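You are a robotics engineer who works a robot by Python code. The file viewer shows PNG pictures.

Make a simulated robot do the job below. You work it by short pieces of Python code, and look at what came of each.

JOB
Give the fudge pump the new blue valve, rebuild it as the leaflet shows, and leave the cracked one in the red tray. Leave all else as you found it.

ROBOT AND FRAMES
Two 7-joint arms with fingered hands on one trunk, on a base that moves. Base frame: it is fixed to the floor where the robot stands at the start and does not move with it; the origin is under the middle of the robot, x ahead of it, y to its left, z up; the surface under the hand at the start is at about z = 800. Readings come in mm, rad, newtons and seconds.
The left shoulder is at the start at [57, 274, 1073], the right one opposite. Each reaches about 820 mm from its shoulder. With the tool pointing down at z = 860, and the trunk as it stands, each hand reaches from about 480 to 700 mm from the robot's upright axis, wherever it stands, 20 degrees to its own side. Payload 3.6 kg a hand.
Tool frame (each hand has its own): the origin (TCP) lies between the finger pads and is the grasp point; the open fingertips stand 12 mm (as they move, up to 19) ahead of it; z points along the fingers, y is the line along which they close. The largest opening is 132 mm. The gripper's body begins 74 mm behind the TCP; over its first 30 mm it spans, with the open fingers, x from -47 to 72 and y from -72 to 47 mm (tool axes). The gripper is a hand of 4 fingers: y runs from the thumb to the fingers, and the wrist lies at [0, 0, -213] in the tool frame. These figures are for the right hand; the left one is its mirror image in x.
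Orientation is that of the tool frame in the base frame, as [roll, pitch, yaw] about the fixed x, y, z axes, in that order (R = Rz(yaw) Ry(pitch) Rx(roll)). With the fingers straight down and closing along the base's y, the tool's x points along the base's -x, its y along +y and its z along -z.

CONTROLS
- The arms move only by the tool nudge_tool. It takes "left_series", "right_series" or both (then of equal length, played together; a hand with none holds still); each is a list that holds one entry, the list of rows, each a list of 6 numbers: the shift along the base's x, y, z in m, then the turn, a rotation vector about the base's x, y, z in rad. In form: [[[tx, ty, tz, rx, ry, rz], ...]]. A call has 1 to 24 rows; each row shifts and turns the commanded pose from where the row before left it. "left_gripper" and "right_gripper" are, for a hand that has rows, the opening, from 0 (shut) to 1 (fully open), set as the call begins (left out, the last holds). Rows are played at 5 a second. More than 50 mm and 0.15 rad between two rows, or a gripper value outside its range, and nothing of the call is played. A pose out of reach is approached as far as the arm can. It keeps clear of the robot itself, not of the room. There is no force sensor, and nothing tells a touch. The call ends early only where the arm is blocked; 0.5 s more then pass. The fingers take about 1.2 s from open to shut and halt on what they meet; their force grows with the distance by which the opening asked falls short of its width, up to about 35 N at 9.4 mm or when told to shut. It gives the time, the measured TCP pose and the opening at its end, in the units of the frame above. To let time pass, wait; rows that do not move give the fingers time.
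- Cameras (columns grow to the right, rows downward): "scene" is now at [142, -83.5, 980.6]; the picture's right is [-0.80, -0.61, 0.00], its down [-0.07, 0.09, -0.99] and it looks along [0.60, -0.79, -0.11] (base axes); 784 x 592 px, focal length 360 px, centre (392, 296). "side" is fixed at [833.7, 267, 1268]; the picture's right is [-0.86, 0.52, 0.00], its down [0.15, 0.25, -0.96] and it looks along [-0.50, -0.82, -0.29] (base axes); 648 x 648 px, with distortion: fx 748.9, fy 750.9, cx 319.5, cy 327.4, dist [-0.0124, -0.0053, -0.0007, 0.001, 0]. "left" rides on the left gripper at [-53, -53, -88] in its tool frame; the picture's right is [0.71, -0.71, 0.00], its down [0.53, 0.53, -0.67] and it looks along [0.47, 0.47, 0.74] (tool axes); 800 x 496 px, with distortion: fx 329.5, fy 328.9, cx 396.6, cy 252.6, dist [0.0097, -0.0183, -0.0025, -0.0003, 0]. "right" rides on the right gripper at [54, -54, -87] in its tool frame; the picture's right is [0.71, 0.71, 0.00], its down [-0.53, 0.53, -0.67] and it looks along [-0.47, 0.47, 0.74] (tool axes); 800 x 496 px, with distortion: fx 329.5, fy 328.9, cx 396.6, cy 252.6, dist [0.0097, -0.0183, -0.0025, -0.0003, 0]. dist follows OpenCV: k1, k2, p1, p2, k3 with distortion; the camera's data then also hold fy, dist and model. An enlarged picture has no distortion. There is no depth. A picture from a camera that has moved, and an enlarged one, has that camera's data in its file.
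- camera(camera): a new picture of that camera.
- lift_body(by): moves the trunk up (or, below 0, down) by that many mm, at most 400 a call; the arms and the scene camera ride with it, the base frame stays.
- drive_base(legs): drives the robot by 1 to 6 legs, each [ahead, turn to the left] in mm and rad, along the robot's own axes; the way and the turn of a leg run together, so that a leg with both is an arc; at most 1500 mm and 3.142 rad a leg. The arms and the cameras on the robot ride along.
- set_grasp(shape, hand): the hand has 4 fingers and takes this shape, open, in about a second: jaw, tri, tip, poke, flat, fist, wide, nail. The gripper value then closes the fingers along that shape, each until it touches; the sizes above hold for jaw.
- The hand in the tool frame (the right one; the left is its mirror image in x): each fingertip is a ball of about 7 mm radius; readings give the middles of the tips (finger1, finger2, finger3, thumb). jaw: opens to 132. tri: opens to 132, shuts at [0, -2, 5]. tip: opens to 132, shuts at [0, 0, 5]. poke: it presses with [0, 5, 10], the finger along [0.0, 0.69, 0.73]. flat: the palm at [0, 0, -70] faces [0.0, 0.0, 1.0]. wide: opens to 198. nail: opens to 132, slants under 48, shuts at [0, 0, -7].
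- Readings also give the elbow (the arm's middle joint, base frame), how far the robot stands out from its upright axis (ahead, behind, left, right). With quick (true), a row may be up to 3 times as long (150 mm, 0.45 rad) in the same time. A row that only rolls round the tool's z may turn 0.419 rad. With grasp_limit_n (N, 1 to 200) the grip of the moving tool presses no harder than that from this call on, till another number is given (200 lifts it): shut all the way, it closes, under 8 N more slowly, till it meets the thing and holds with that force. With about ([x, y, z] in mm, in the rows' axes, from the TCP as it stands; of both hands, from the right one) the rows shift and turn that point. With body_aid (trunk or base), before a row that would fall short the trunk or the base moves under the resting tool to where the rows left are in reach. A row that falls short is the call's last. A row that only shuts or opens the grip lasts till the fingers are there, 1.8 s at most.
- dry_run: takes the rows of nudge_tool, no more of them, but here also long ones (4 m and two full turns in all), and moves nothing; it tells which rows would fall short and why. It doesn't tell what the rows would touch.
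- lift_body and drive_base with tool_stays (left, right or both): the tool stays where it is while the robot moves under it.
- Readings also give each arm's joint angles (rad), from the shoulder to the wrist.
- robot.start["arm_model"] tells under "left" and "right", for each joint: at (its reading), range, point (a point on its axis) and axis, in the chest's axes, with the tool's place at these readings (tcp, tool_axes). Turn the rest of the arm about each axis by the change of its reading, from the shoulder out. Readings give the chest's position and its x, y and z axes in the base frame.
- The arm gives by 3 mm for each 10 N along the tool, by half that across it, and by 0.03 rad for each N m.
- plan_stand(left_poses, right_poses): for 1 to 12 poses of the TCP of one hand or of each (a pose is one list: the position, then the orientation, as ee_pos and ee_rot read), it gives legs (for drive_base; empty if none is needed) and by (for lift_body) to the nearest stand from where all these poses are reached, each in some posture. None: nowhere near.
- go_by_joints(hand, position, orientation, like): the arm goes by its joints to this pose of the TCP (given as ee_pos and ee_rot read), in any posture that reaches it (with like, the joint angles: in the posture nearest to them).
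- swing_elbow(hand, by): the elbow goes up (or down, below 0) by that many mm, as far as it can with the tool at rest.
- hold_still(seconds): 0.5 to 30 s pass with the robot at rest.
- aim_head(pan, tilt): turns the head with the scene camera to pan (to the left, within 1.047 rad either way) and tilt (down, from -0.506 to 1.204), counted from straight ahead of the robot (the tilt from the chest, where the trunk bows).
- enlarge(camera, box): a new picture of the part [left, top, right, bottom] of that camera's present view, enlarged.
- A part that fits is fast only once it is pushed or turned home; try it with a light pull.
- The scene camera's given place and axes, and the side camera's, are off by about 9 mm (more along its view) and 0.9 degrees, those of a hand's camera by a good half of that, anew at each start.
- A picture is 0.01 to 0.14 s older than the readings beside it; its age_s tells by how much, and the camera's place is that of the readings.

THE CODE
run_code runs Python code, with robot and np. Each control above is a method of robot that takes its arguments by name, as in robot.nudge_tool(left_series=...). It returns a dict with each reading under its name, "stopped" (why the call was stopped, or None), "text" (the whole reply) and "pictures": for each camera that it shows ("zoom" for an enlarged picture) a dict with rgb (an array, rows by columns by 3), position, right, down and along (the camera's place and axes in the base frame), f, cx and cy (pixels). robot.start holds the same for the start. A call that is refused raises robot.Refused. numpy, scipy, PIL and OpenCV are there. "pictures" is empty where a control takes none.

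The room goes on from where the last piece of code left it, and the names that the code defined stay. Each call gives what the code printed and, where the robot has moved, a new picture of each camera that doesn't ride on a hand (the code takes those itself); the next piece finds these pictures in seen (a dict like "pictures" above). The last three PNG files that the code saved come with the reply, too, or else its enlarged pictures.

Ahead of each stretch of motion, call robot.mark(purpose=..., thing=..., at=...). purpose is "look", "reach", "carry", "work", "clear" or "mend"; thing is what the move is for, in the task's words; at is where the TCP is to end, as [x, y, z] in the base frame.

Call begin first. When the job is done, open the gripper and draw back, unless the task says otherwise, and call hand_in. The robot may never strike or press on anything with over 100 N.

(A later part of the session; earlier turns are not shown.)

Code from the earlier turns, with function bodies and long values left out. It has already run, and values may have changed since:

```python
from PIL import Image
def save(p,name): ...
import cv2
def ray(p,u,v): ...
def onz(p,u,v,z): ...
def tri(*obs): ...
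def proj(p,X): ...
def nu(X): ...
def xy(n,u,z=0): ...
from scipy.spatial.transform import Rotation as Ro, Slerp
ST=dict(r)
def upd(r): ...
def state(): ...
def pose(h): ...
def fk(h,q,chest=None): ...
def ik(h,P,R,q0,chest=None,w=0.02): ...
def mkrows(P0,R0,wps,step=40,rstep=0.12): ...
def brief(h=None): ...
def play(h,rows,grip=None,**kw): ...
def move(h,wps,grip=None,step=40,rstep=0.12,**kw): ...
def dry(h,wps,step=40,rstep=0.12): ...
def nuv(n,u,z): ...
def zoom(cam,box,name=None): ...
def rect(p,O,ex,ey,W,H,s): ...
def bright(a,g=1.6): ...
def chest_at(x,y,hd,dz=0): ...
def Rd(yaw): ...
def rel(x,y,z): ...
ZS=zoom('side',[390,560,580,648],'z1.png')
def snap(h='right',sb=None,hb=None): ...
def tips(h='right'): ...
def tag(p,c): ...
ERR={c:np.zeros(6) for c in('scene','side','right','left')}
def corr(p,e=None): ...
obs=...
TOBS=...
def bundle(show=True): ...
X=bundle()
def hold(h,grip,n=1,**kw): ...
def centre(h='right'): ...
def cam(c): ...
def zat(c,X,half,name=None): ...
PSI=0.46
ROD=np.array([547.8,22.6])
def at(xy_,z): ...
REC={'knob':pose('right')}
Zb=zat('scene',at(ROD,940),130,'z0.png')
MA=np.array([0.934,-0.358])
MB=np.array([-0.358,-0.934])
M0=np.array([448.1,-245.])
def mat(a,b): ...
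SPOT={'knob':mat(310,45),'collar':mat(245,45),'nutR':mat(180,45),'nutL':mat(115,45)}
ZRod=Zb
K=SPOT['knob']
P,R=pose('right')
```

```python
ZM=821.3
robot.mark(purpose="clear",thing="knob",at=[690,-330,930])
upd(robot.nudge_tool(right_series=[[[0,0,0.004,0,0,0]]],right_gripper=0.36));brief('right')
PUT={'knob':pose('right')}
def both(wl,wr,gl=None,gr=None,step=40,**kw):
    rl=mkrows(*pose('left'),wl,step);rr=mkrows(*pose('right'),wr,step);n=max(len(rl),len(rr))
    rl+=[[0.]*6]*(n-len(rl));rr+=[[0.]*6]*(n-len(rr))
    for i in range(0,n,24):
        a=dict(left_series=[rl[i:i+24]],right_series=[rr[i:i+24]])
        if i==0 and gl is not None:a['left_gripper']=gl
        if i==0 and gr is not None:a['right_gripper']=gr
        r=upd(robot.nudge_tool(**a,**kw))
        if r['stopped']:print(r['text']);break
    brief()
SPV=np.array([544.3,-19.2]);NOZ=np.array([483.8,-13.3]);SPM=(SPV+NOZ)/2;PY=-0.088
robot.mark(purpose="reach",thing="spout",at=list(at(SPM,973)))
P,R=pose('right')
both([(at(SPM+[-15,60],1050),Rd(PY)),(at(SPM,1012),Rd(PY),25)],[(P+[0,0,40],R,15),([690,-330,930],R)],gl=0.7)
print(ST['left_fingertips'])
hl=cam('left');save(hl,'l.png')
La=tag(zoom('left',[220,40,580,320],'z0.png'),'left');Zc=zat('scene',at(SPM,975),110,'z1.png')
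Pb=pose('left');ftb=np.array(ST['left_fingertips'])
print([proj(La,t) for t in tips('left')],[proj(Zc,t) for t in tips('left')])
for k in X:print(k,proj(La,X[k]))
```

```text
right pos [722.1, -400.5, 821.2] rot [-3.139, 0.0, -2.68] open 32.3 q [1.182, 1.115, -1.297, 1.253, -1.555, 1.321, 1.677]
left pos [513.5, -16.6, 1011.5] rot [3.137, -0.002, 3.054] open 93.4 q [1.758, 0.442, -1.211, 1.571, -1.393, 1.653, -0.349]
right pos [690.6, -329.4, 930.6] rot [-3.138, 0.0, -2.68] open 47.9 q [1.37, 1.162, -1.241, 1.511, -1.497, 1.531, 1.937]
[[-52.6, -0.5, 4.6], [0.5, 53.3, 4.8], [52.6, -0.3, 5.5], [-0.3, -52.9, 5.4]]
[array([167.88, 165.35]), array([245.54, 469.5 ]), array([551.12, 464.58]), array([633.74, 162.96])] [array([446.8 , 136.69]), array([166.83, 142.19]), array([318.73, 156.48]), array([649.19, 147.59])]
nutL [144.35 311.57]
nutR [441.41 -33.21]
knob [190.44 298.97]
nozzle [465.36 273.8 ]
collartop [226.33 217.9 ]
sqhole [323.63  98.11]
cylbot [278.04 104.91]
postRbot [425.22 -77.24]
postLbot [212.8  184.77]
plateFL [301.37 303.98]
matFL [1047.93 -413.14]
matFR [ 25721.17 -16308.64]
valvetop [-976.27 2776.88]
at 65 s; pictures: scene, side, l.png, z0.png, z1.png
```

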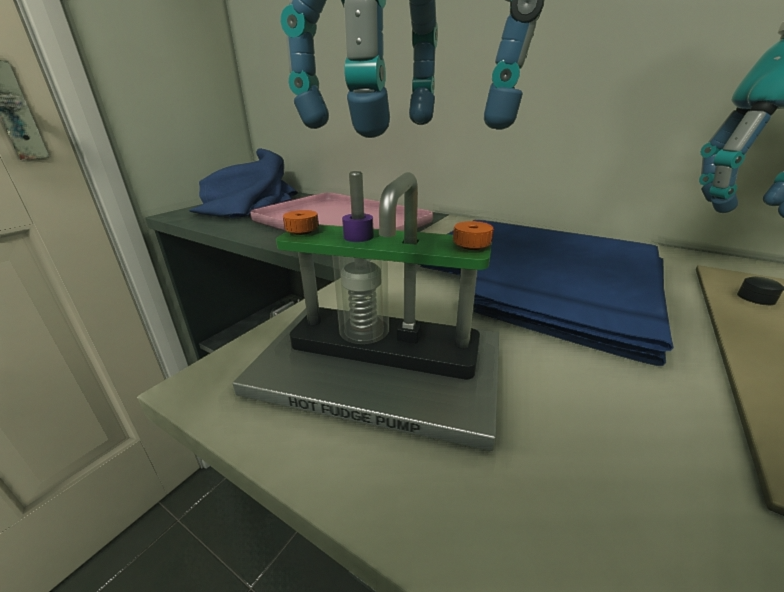

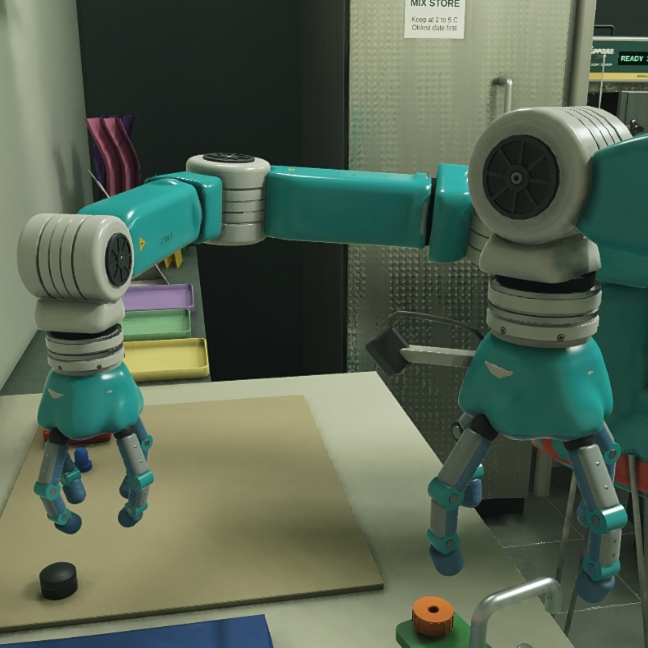

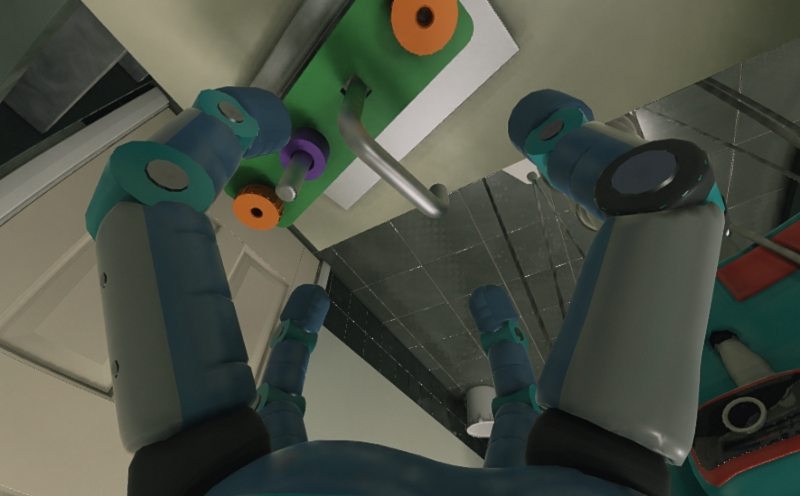

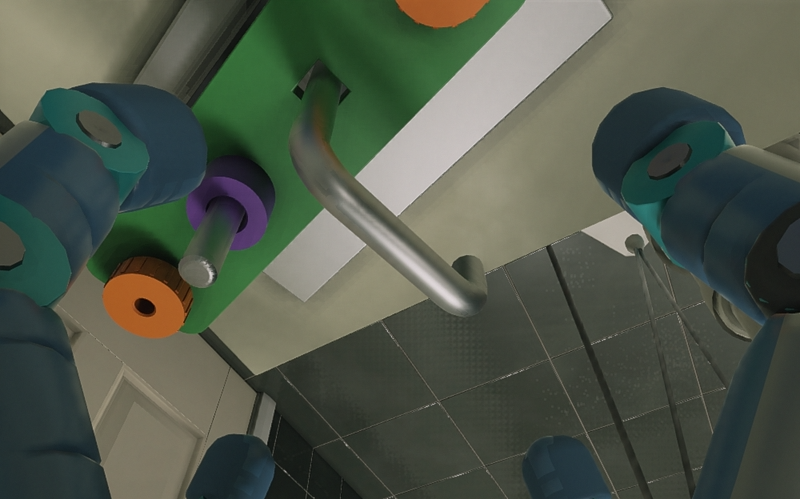

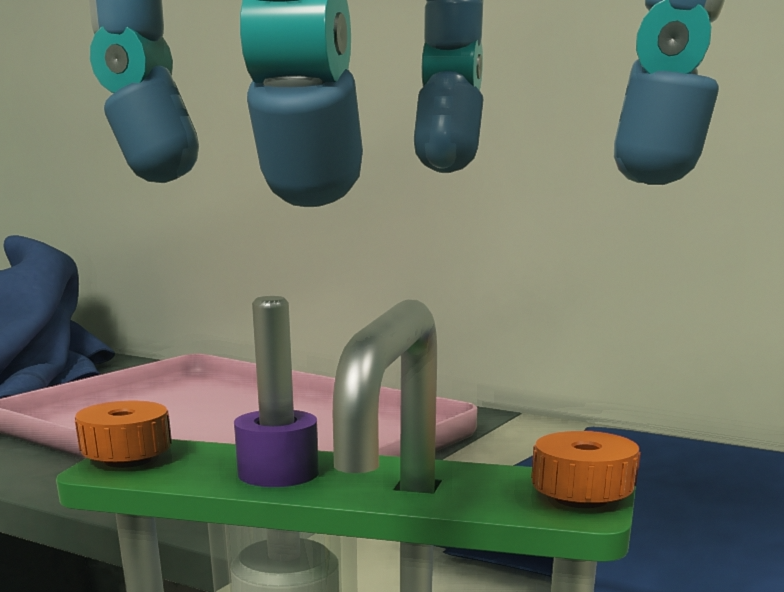

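```python
def raw(p):
    # undo a correction made by corr
    e=ERR[p['cam']];B2=np.c_[p['right'],p['down'],p['along']];B=B2@Ro.from_rotvec(e[3:]).as_matrix().T
    q=dict(p);q['position']=p['position']-B@e[:3];q['right'],q['down'],q['along']=B.T;return q
Zc_=raw(Zc);ZRod_=raw(ZRod)
obs['nutL']+=[(La,146,306),(Zc_,121.5,412.5)];obs['nutR']+=[(hl,425,16.5),(Zc_,587.5,446)]
obs['collartop']+=[(La,228,212),(Zc_,276,419)];obs['sqhole']+=[(La,321,90),(Zc_,418,485.5)]
obs['rodtop']=[(La,198,272),(Zc_,270.5,299),(ZRod_,388,210)]
obs['nozzle']+=[(Zc_,356.5,466)]
TOBS+=[(La,Pb,ftb[i],*uv) for i,uv in enumerate([(152,145),(234,472),(562,472),(647,146)])]+[(Zc_,Pb,ftb[i],*uv) for i,uv in enumerate([(446,144),(163,148),(308,161),(654,147)])]
X=bundle()
def draw(p,polys,name,sc=1.5,cols=None):
    im=cv2.resize(np.asarray(p['rgb']).astype('uint8'),None,fx=sc,fy=sc,interpolation=cv2.INTER_CUBIC)
    for i,pl in enumerate(polys):
        uv=np.array([(proj(p,x)+.5)*sc-.5 for x in pl]);c=(255,255,0) if cols is None else cols[i]
        if len(uv)==1:cv2.circle(im,tuple(np.round(uv[0]).astype(int)),3,c,1)
        else:cv2.polylines(im,[np.round(uv*16).astype(np.int32)],False,c,1,cv2.LINE_AA,4)
    Image.fromarray(im).save(name)
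def circ(c,r,R=np.eye(3)): return [np.array(c)+R@np.array([r*np.cos(t),r*np.sin(t),0]) for t in np.linspace(0,2*np.pi,41)]
def spline(v,n,zt=970.5,rb=9,z0=833):
    d=np.r_[n-v,0];d/=np.linalg.norm(d);e=np.array([0,0,1.])
    pl=[at(v,z0)]+[at(v,zt-rb)+d*rb*(1-np.cos(t))+e*rb*np.sin(t) for t in np.linspace(0,np.pi/2,6)]
    pl+=[at(n,zt-rb)-d*rb*(1-np.cos(t))+e*rb*np.sin(t) for t in np.linspace(np.pi/2,0,6)]+[at(n,944.4)]
    return pl
SPV=X['sqhole'][:2];NOZ=X['nozzle'][:2]
sp=spline(SPV,NOZ)
draw(corr(La),[sp],'z0.png');draw(corr(Zc_),[sp],'z1.png');draw(corr(ZS),[sp],'z2.png')
```

```text
big cylbot scene [0.72 1.78]
  big matFL scene [ 0.58 -1.5 ]
  tip side [-1.58  0.39]
  tip left [ 1.17 -0.71]
  tip left [-1.33 -1.6 ]
  tip scene [ 0.26 -1.69]
  tip scene [-1.45 -1.03]
scene [ 5.31  3.14 -4.87] [0.36 0.04 0.54]
side [ 2.07  1.63 10.31] [-0.35  0.03 -0.01]
right [2.49 6.52 0.62] [-0.03  0.05 -0.29]
left [0.6  0.5  1.59] [-0.1  -0.19 -0.24]
dr,dz [2.09 0.43]
nutL [551.8  72.2 933.6]
nutR [540.6 -64.8 933.6]
knob [547.7  22.3 977.7]
nozzle [483.7 -13.7 944.2]
collartop [547.6  22.4 934.9]
sqhole [544.2 -19.2 918.8]
cylbot [547.6  22.4 830.6]
postRbot [540.6 -65.  831.5]
postLbot [551.7  72.4 831.5]
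plateFL [476.6 112.9 815.5]
matFL [ 447.8 -245.3  804.6]
matFR [ 269.7 -708.7  805.8]
valvetop [ 639.  -638.8  836. ]
rodtop [547.9  22.6 968. ]
at 65 s; pictures: z0.png, z1.png, z2.png
```

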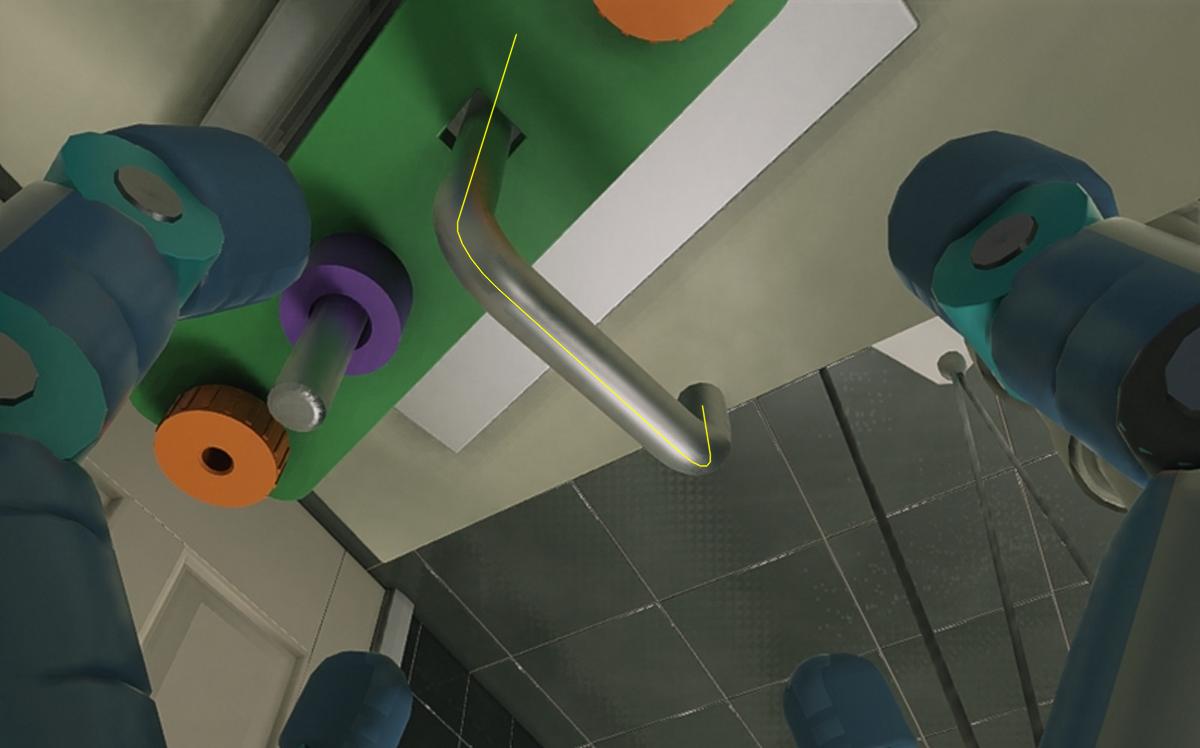

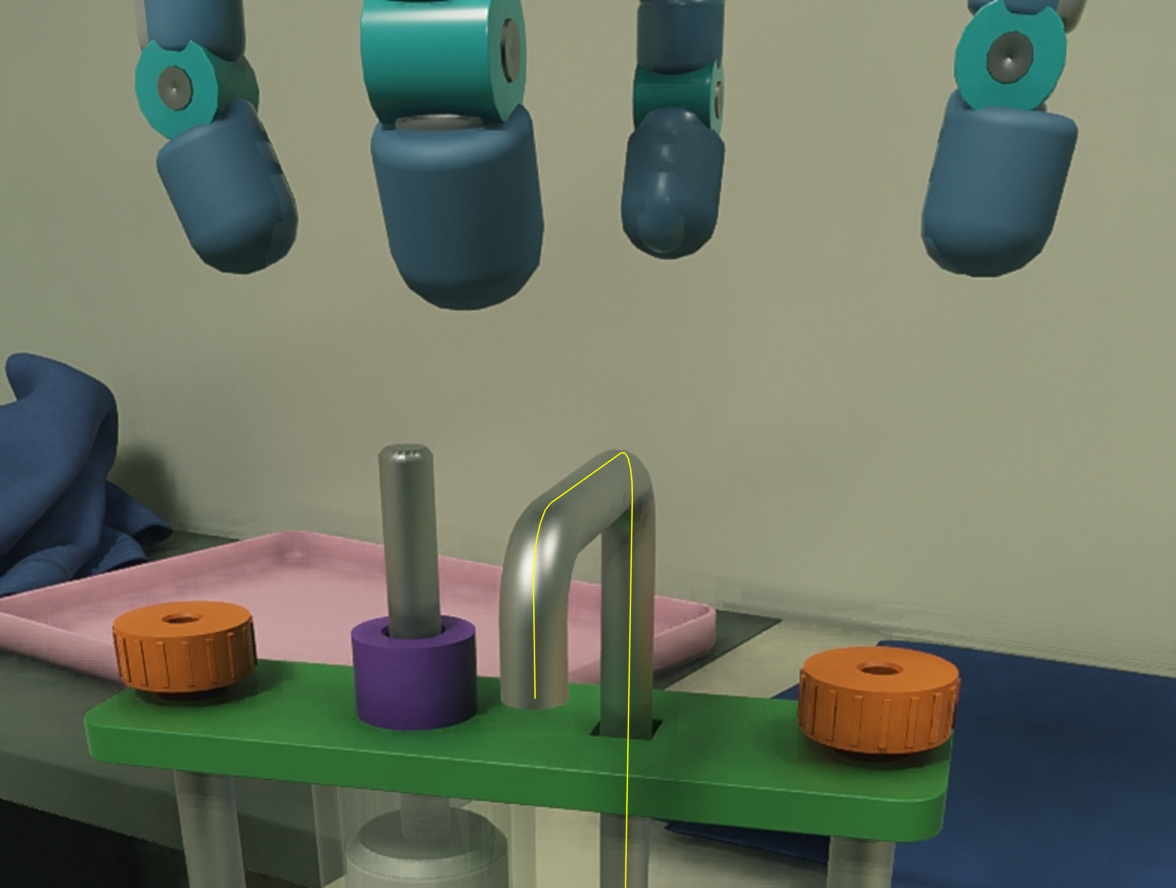

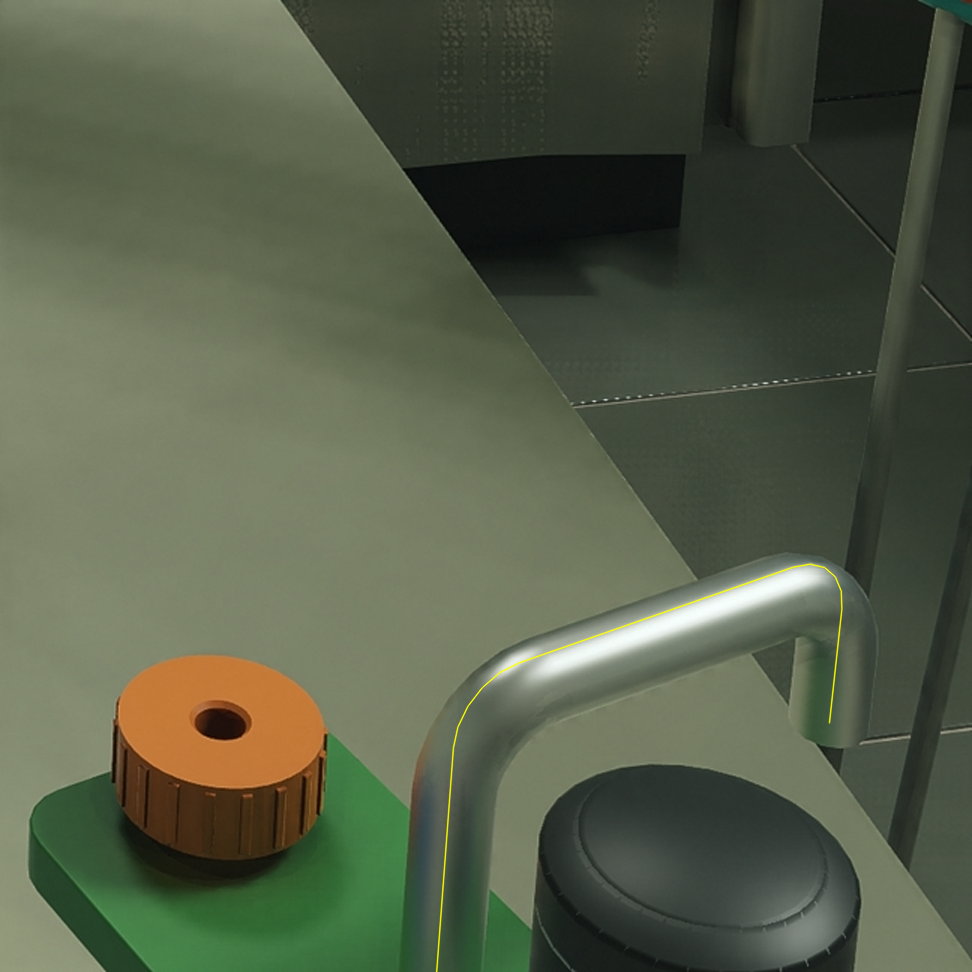

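```python
SPM=(SPV+NOZ)/2;PY=-0.085
move('left',[(at(SPM,969.5),Rd(PY),14)])
hold('left',0,grasp_limit_n=20)
Zd=zat('scene',at(SPM,915),150,'z0.png');Ld=zat('left',at(SPM,950),170,'z1.png')
```

```text
left pos [512.8, -16.0, 970.7] rot [-3.136, 0.001, 3.056] open 93.4 q [1.691, 0.433, -1.255, 1.607, -1.457, 1.588, -0.333]
left pos [513.3, -16.8, 971.2] rot [-3.138, 0.005, 3.053] open 25.5 q [1.693, 0.435, -1.255, 1.609, -1.457, 1.588, -0.333]
 tips [[-35.7, 0.9, 5.6], [0.1, 6.6, 4.1], [33.6, 0.1, 4.9], [-0.7, -11.4, 4.5]] centre [514.1 -19.3 971.2]
at 70 s; pictures: scene, side, z0.png, z1.png
```

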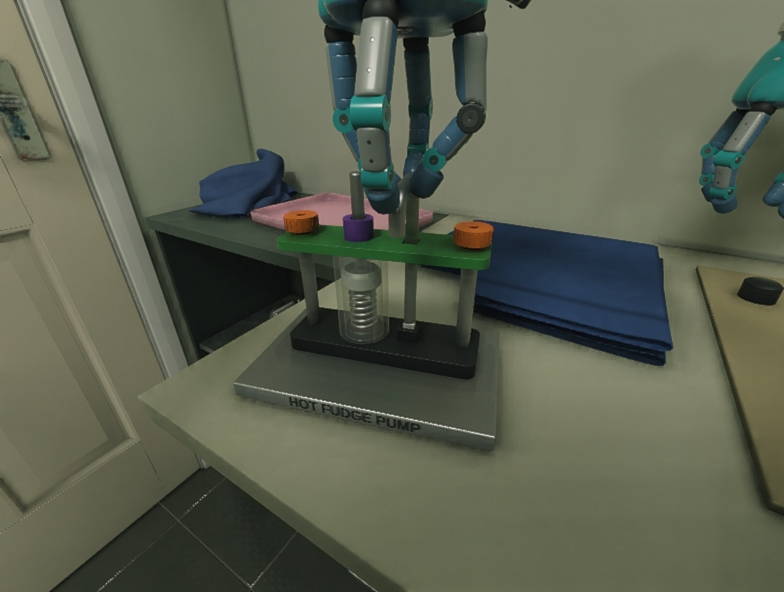

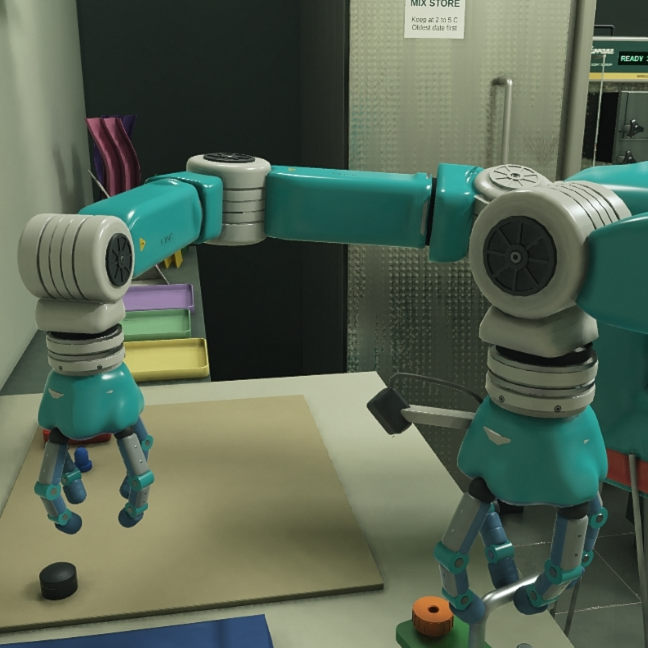

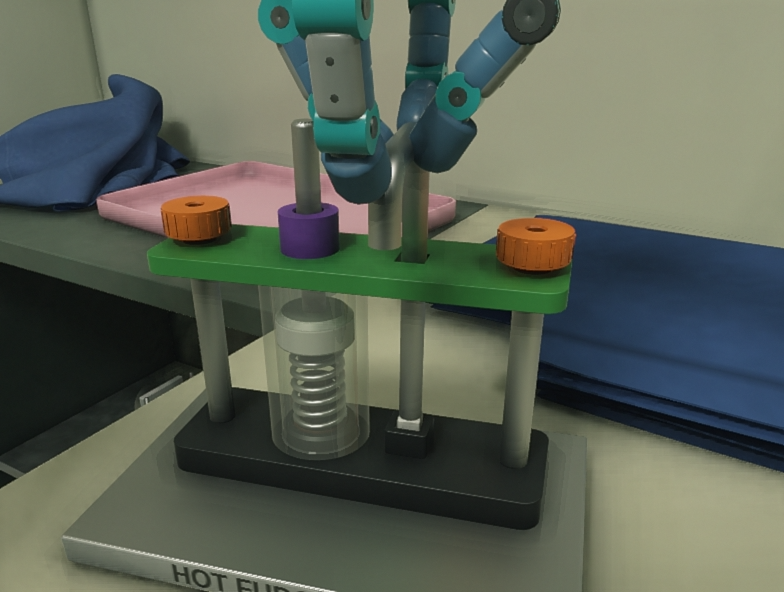

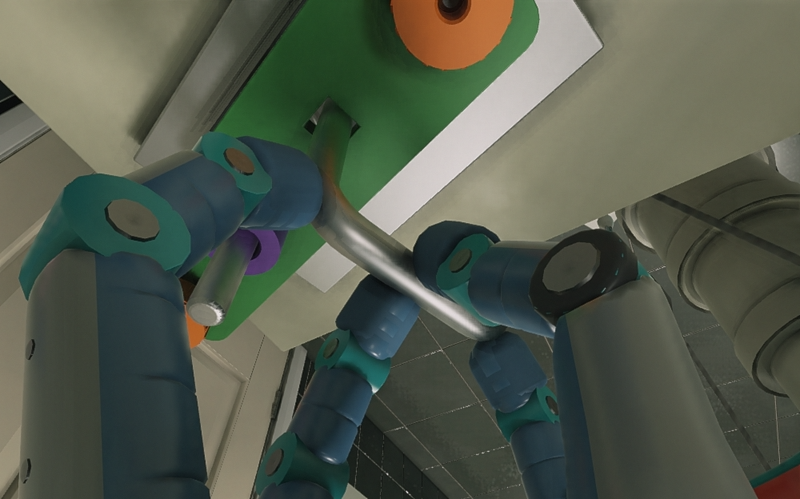

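```python
Zd=zat('scene',at(SPM,905),95,'z0.png');Sd=zat('side',at(SPM,965),50)
sp=spline(SPV,NOZ,966.5,10)
draw(Zd,[sp],'z0.png');draw(Sd,[sp],'z1.png');Ld=zat('left',at(SPM,950),110);draw(Ld,[sp],'z2.png')
```

```text
at 70 s; pictures: z0.png, z1.png, z2.png
```

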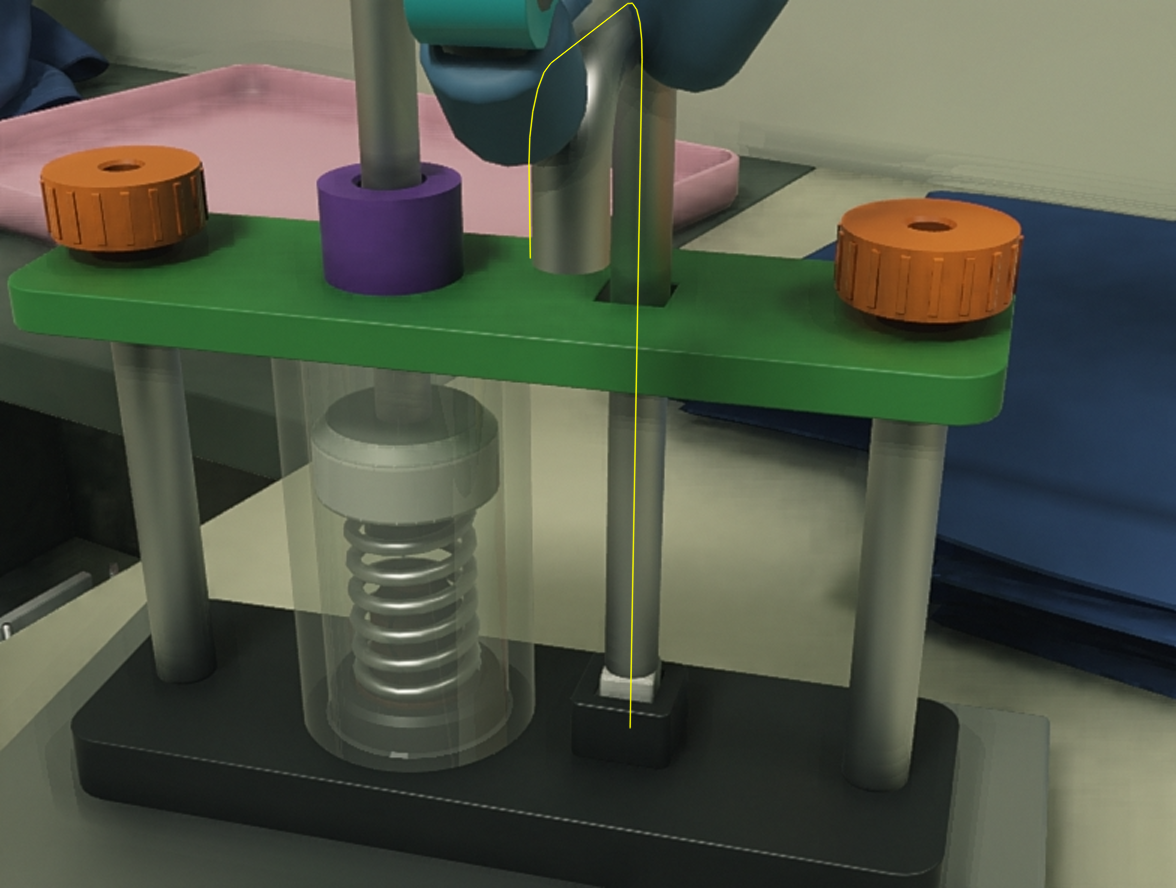

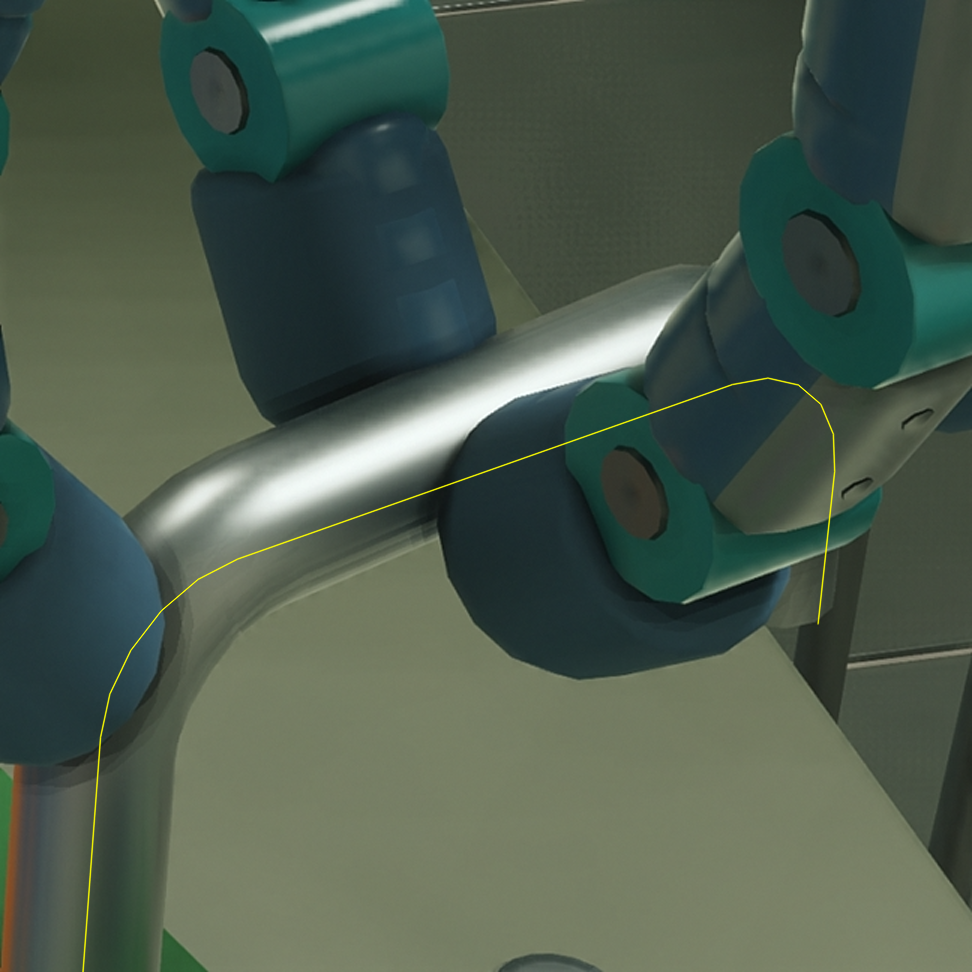

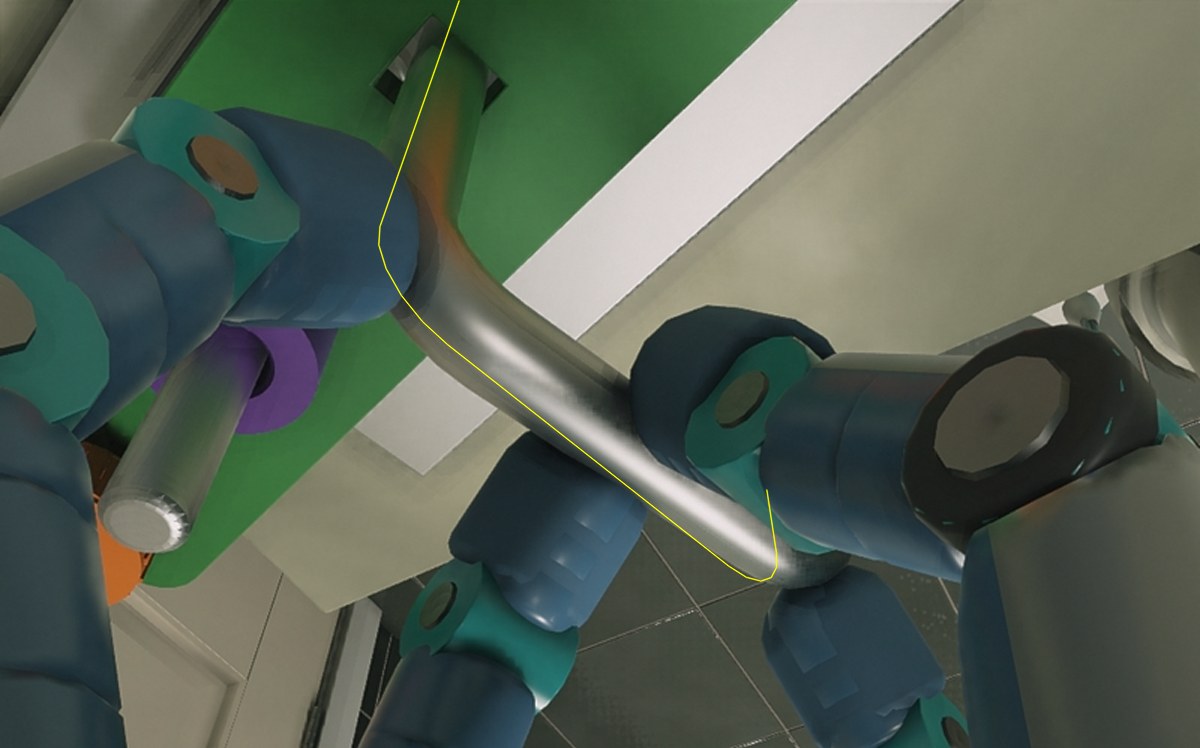

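```python
def about(P,R,C,rv):
    Q=Ro.from_rotvec(rv).as_matrix();return C+Q@(P-C),Q@R
P,R=pose('left')
P1,R1=about(P,R,at(SPV,835),[-0.010,0.008,-0.055]);print(P1)
REC['spout']=(P1,R1)
robot.mark(purpose="work",thing="spout",at=list(P1+[0,0,105]))
move('left',[(P1+[0,0,1],R1),(P1+[0,0,16],R1,5),(P1+[0,0,48],R1,11)])
print(ST['left_fingertips'])
Zd=zat('scene',at(SPV,930),125);sp=[x+[0,0,48] for x in spline(SPV,NOZ,966.5,10)]
draw(Zd,[sp],'z0.png');Ld=zat('left',at(SPM,980),110);draw(Ld,[sp],'z2.png')
```

```text
[514.61 -13.78 971.4 ]
left pos [513.8, -12.2, 1018.9] rot [-3.124, -0.006, 3.0] open 25.0 q [1.754, 0.459, -1.192, 1.573, -1.379, 1.656, -0.414]
[[-35.7, 0.9, 5.6], [0.1, 6.6, 4.1], [33.6, 0.1, 4.9], [0.1, -11.6, 5.7]]
at 72 s; pictures: scene, side, z0.png, z2.png
```

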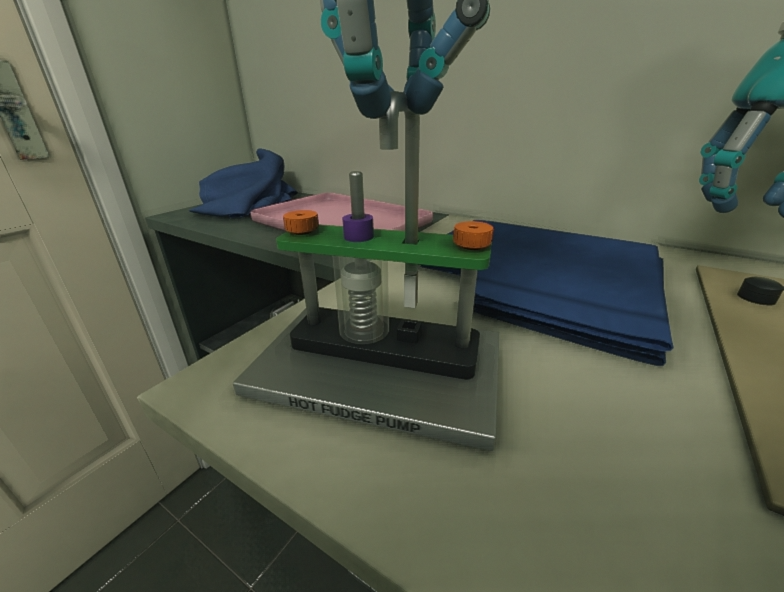

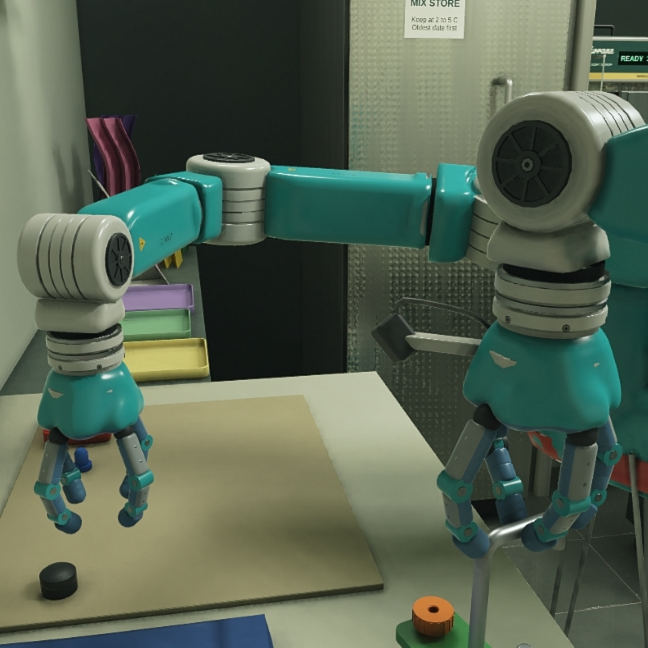

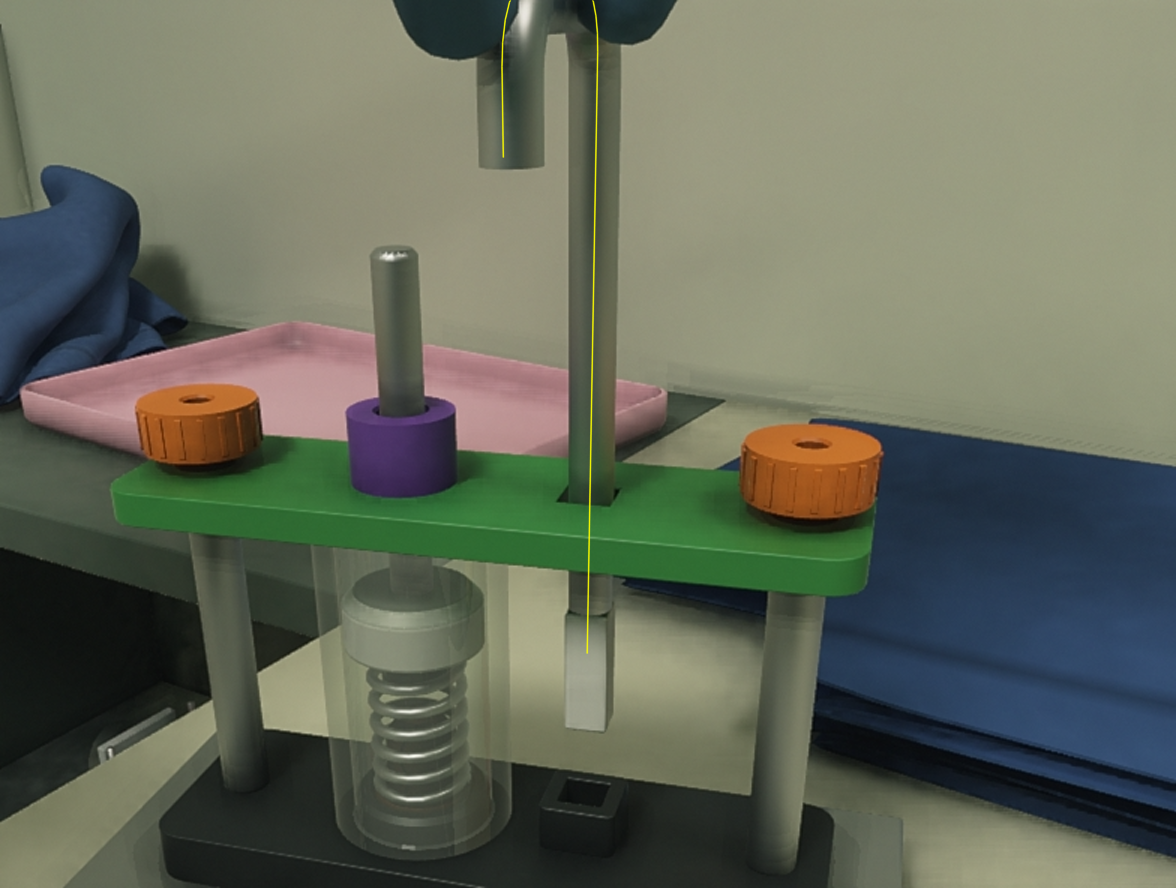

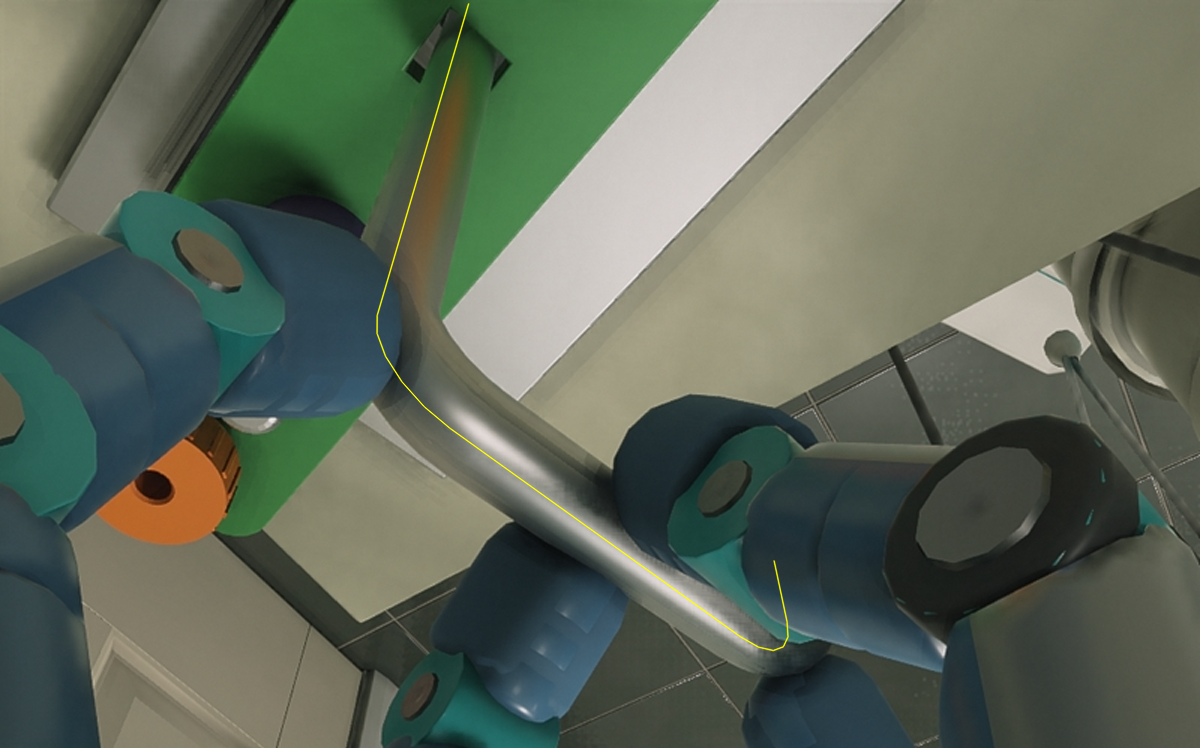

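```python
P,R=pose('left')
move('left',[(P+[0.8,0,14],R,7),(P+[0.8,0,66],R,7)])
print(ST['left_fingertips'])
REC['spout_up']=pose('left')
Zsp=zat('scene',at(SPV,975),110,'z0.png');Lsp=zat('left',at(SPV,935),45,'z1.png');Ssp=zat('side',at(SPV,990),80,'z2.png')
```

```text
left pos [514.5, -13.2, 1085.3] rot [-3.124, -0.006, 3.0] open 25.2 q [1.861, 0.466, -1.124, 1.473, -1.29, 1.758, -0.452]
[[-35.5, 0.0, 4.6], [0.1, 6.6, 4.1], [33.6, 0.1, 4.9], [-0.4, -10.9, 3.1]]
at 74 s; pictures: scene, side, z0.png, z1.png, z2.png
```

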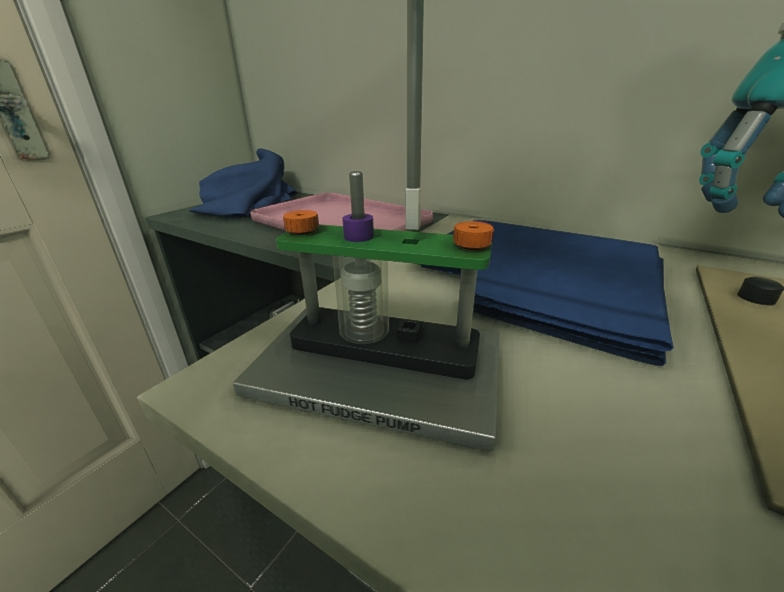

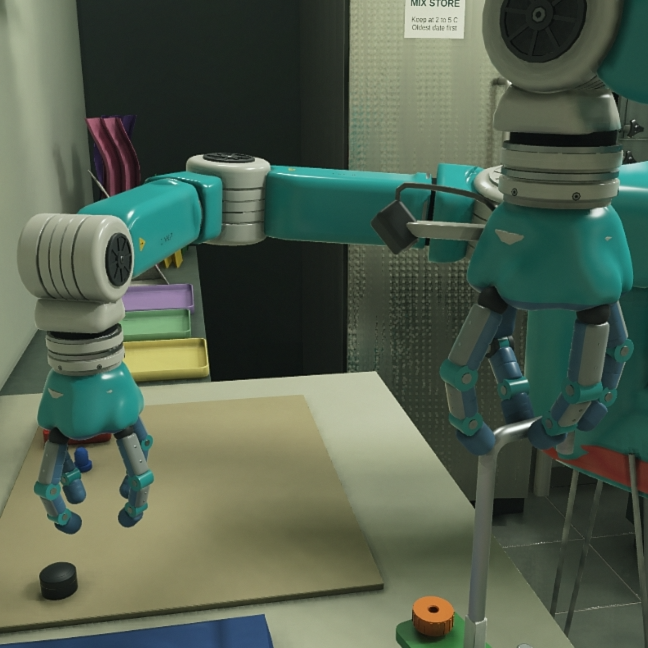

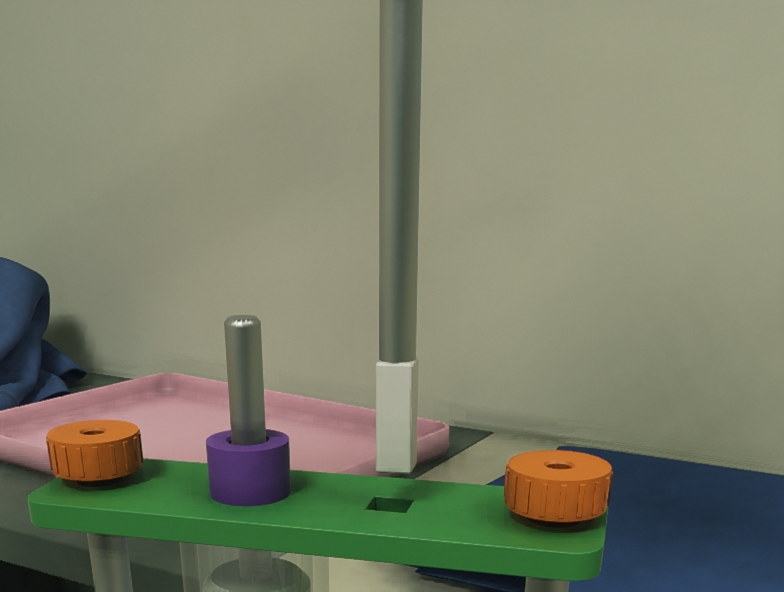

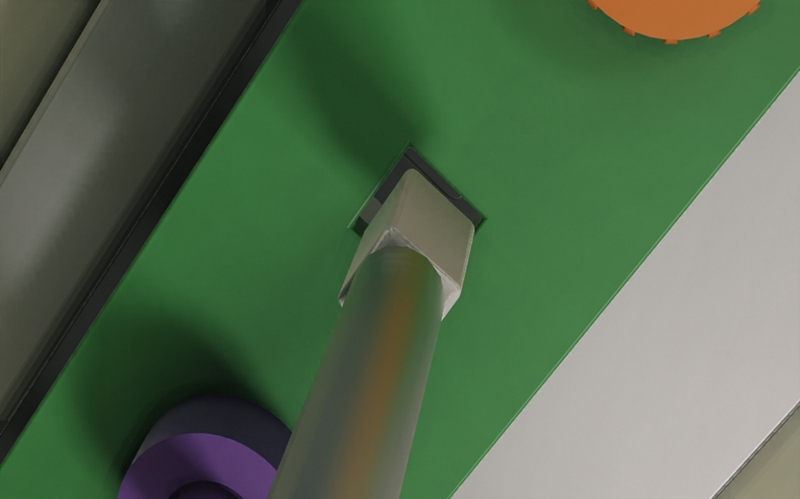

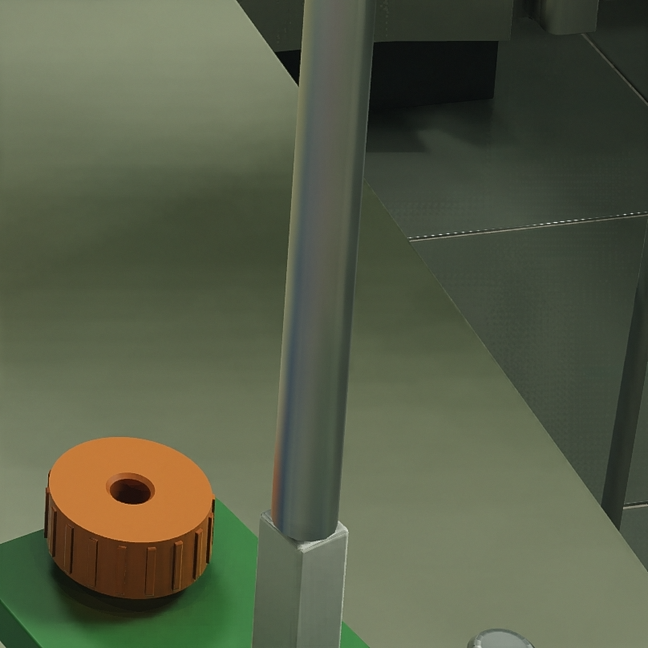

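```python
ROD=np.array([547.8,22.7]);PSC=0.41
robot.mark(purpose="reach",thing="collar",at=list(at(ROD,936.5)))
P,R=pose('left')
both([([470,10,1092],R),([480,300,1075],R)],[([600,-160,1010],Rd(PSC),32),(at(ROD,1000),Rd(PSC),32)],gr=0.28)
move('right',[(at(ROD,960),Rd(PSC),20),(at(ROD,936.5),Rd(PSC),12)])
hold('right',0,grasp_limit_n=12)
Zb=zat('scene',at(ROD,940),70,'z0.png');Hc=zat('right',at(ROD,935),100,'z1.png')
```

```text
left pos [479.5, 301.9, 1072.1] rot [-3.125, -0.006, 3.0] open 25.2 q [1.564, 1.306, -1.066, 1.815, -1.255, 1.792, -0.993]
right pos [546.0, 23.7, 999.7] rot [-3.136, -0.001, -2.73] open 35.7 q [1.782, 0.389, -1.276, 1.379, -1.391, 1.616, 2.712]
right pos [550.1, 21.4, 936.5] rot [3.137, 0.002, -2.732] open 35.7 q [1.682, 0.375, -1.342, 1.414, -1.475, 1.513, 2.723]
right pos [550.1, 21.4, 936.5] rot [3.137, 0.002, -2.732] open 16.2 q [1.682, 0.375, -1.342, 1.414, -1.475, 1.513, 2.723]
 tips [[14.7, -0.5, 4.8], [0.7, 16.8, 4.9], [-14.8, 0.0, 5.0], [-0.5, -14.0, 5.2]] centre [549.6  22.7 936.5]
at 80 s; pictures: scene, side, z0.png, z1.png
```

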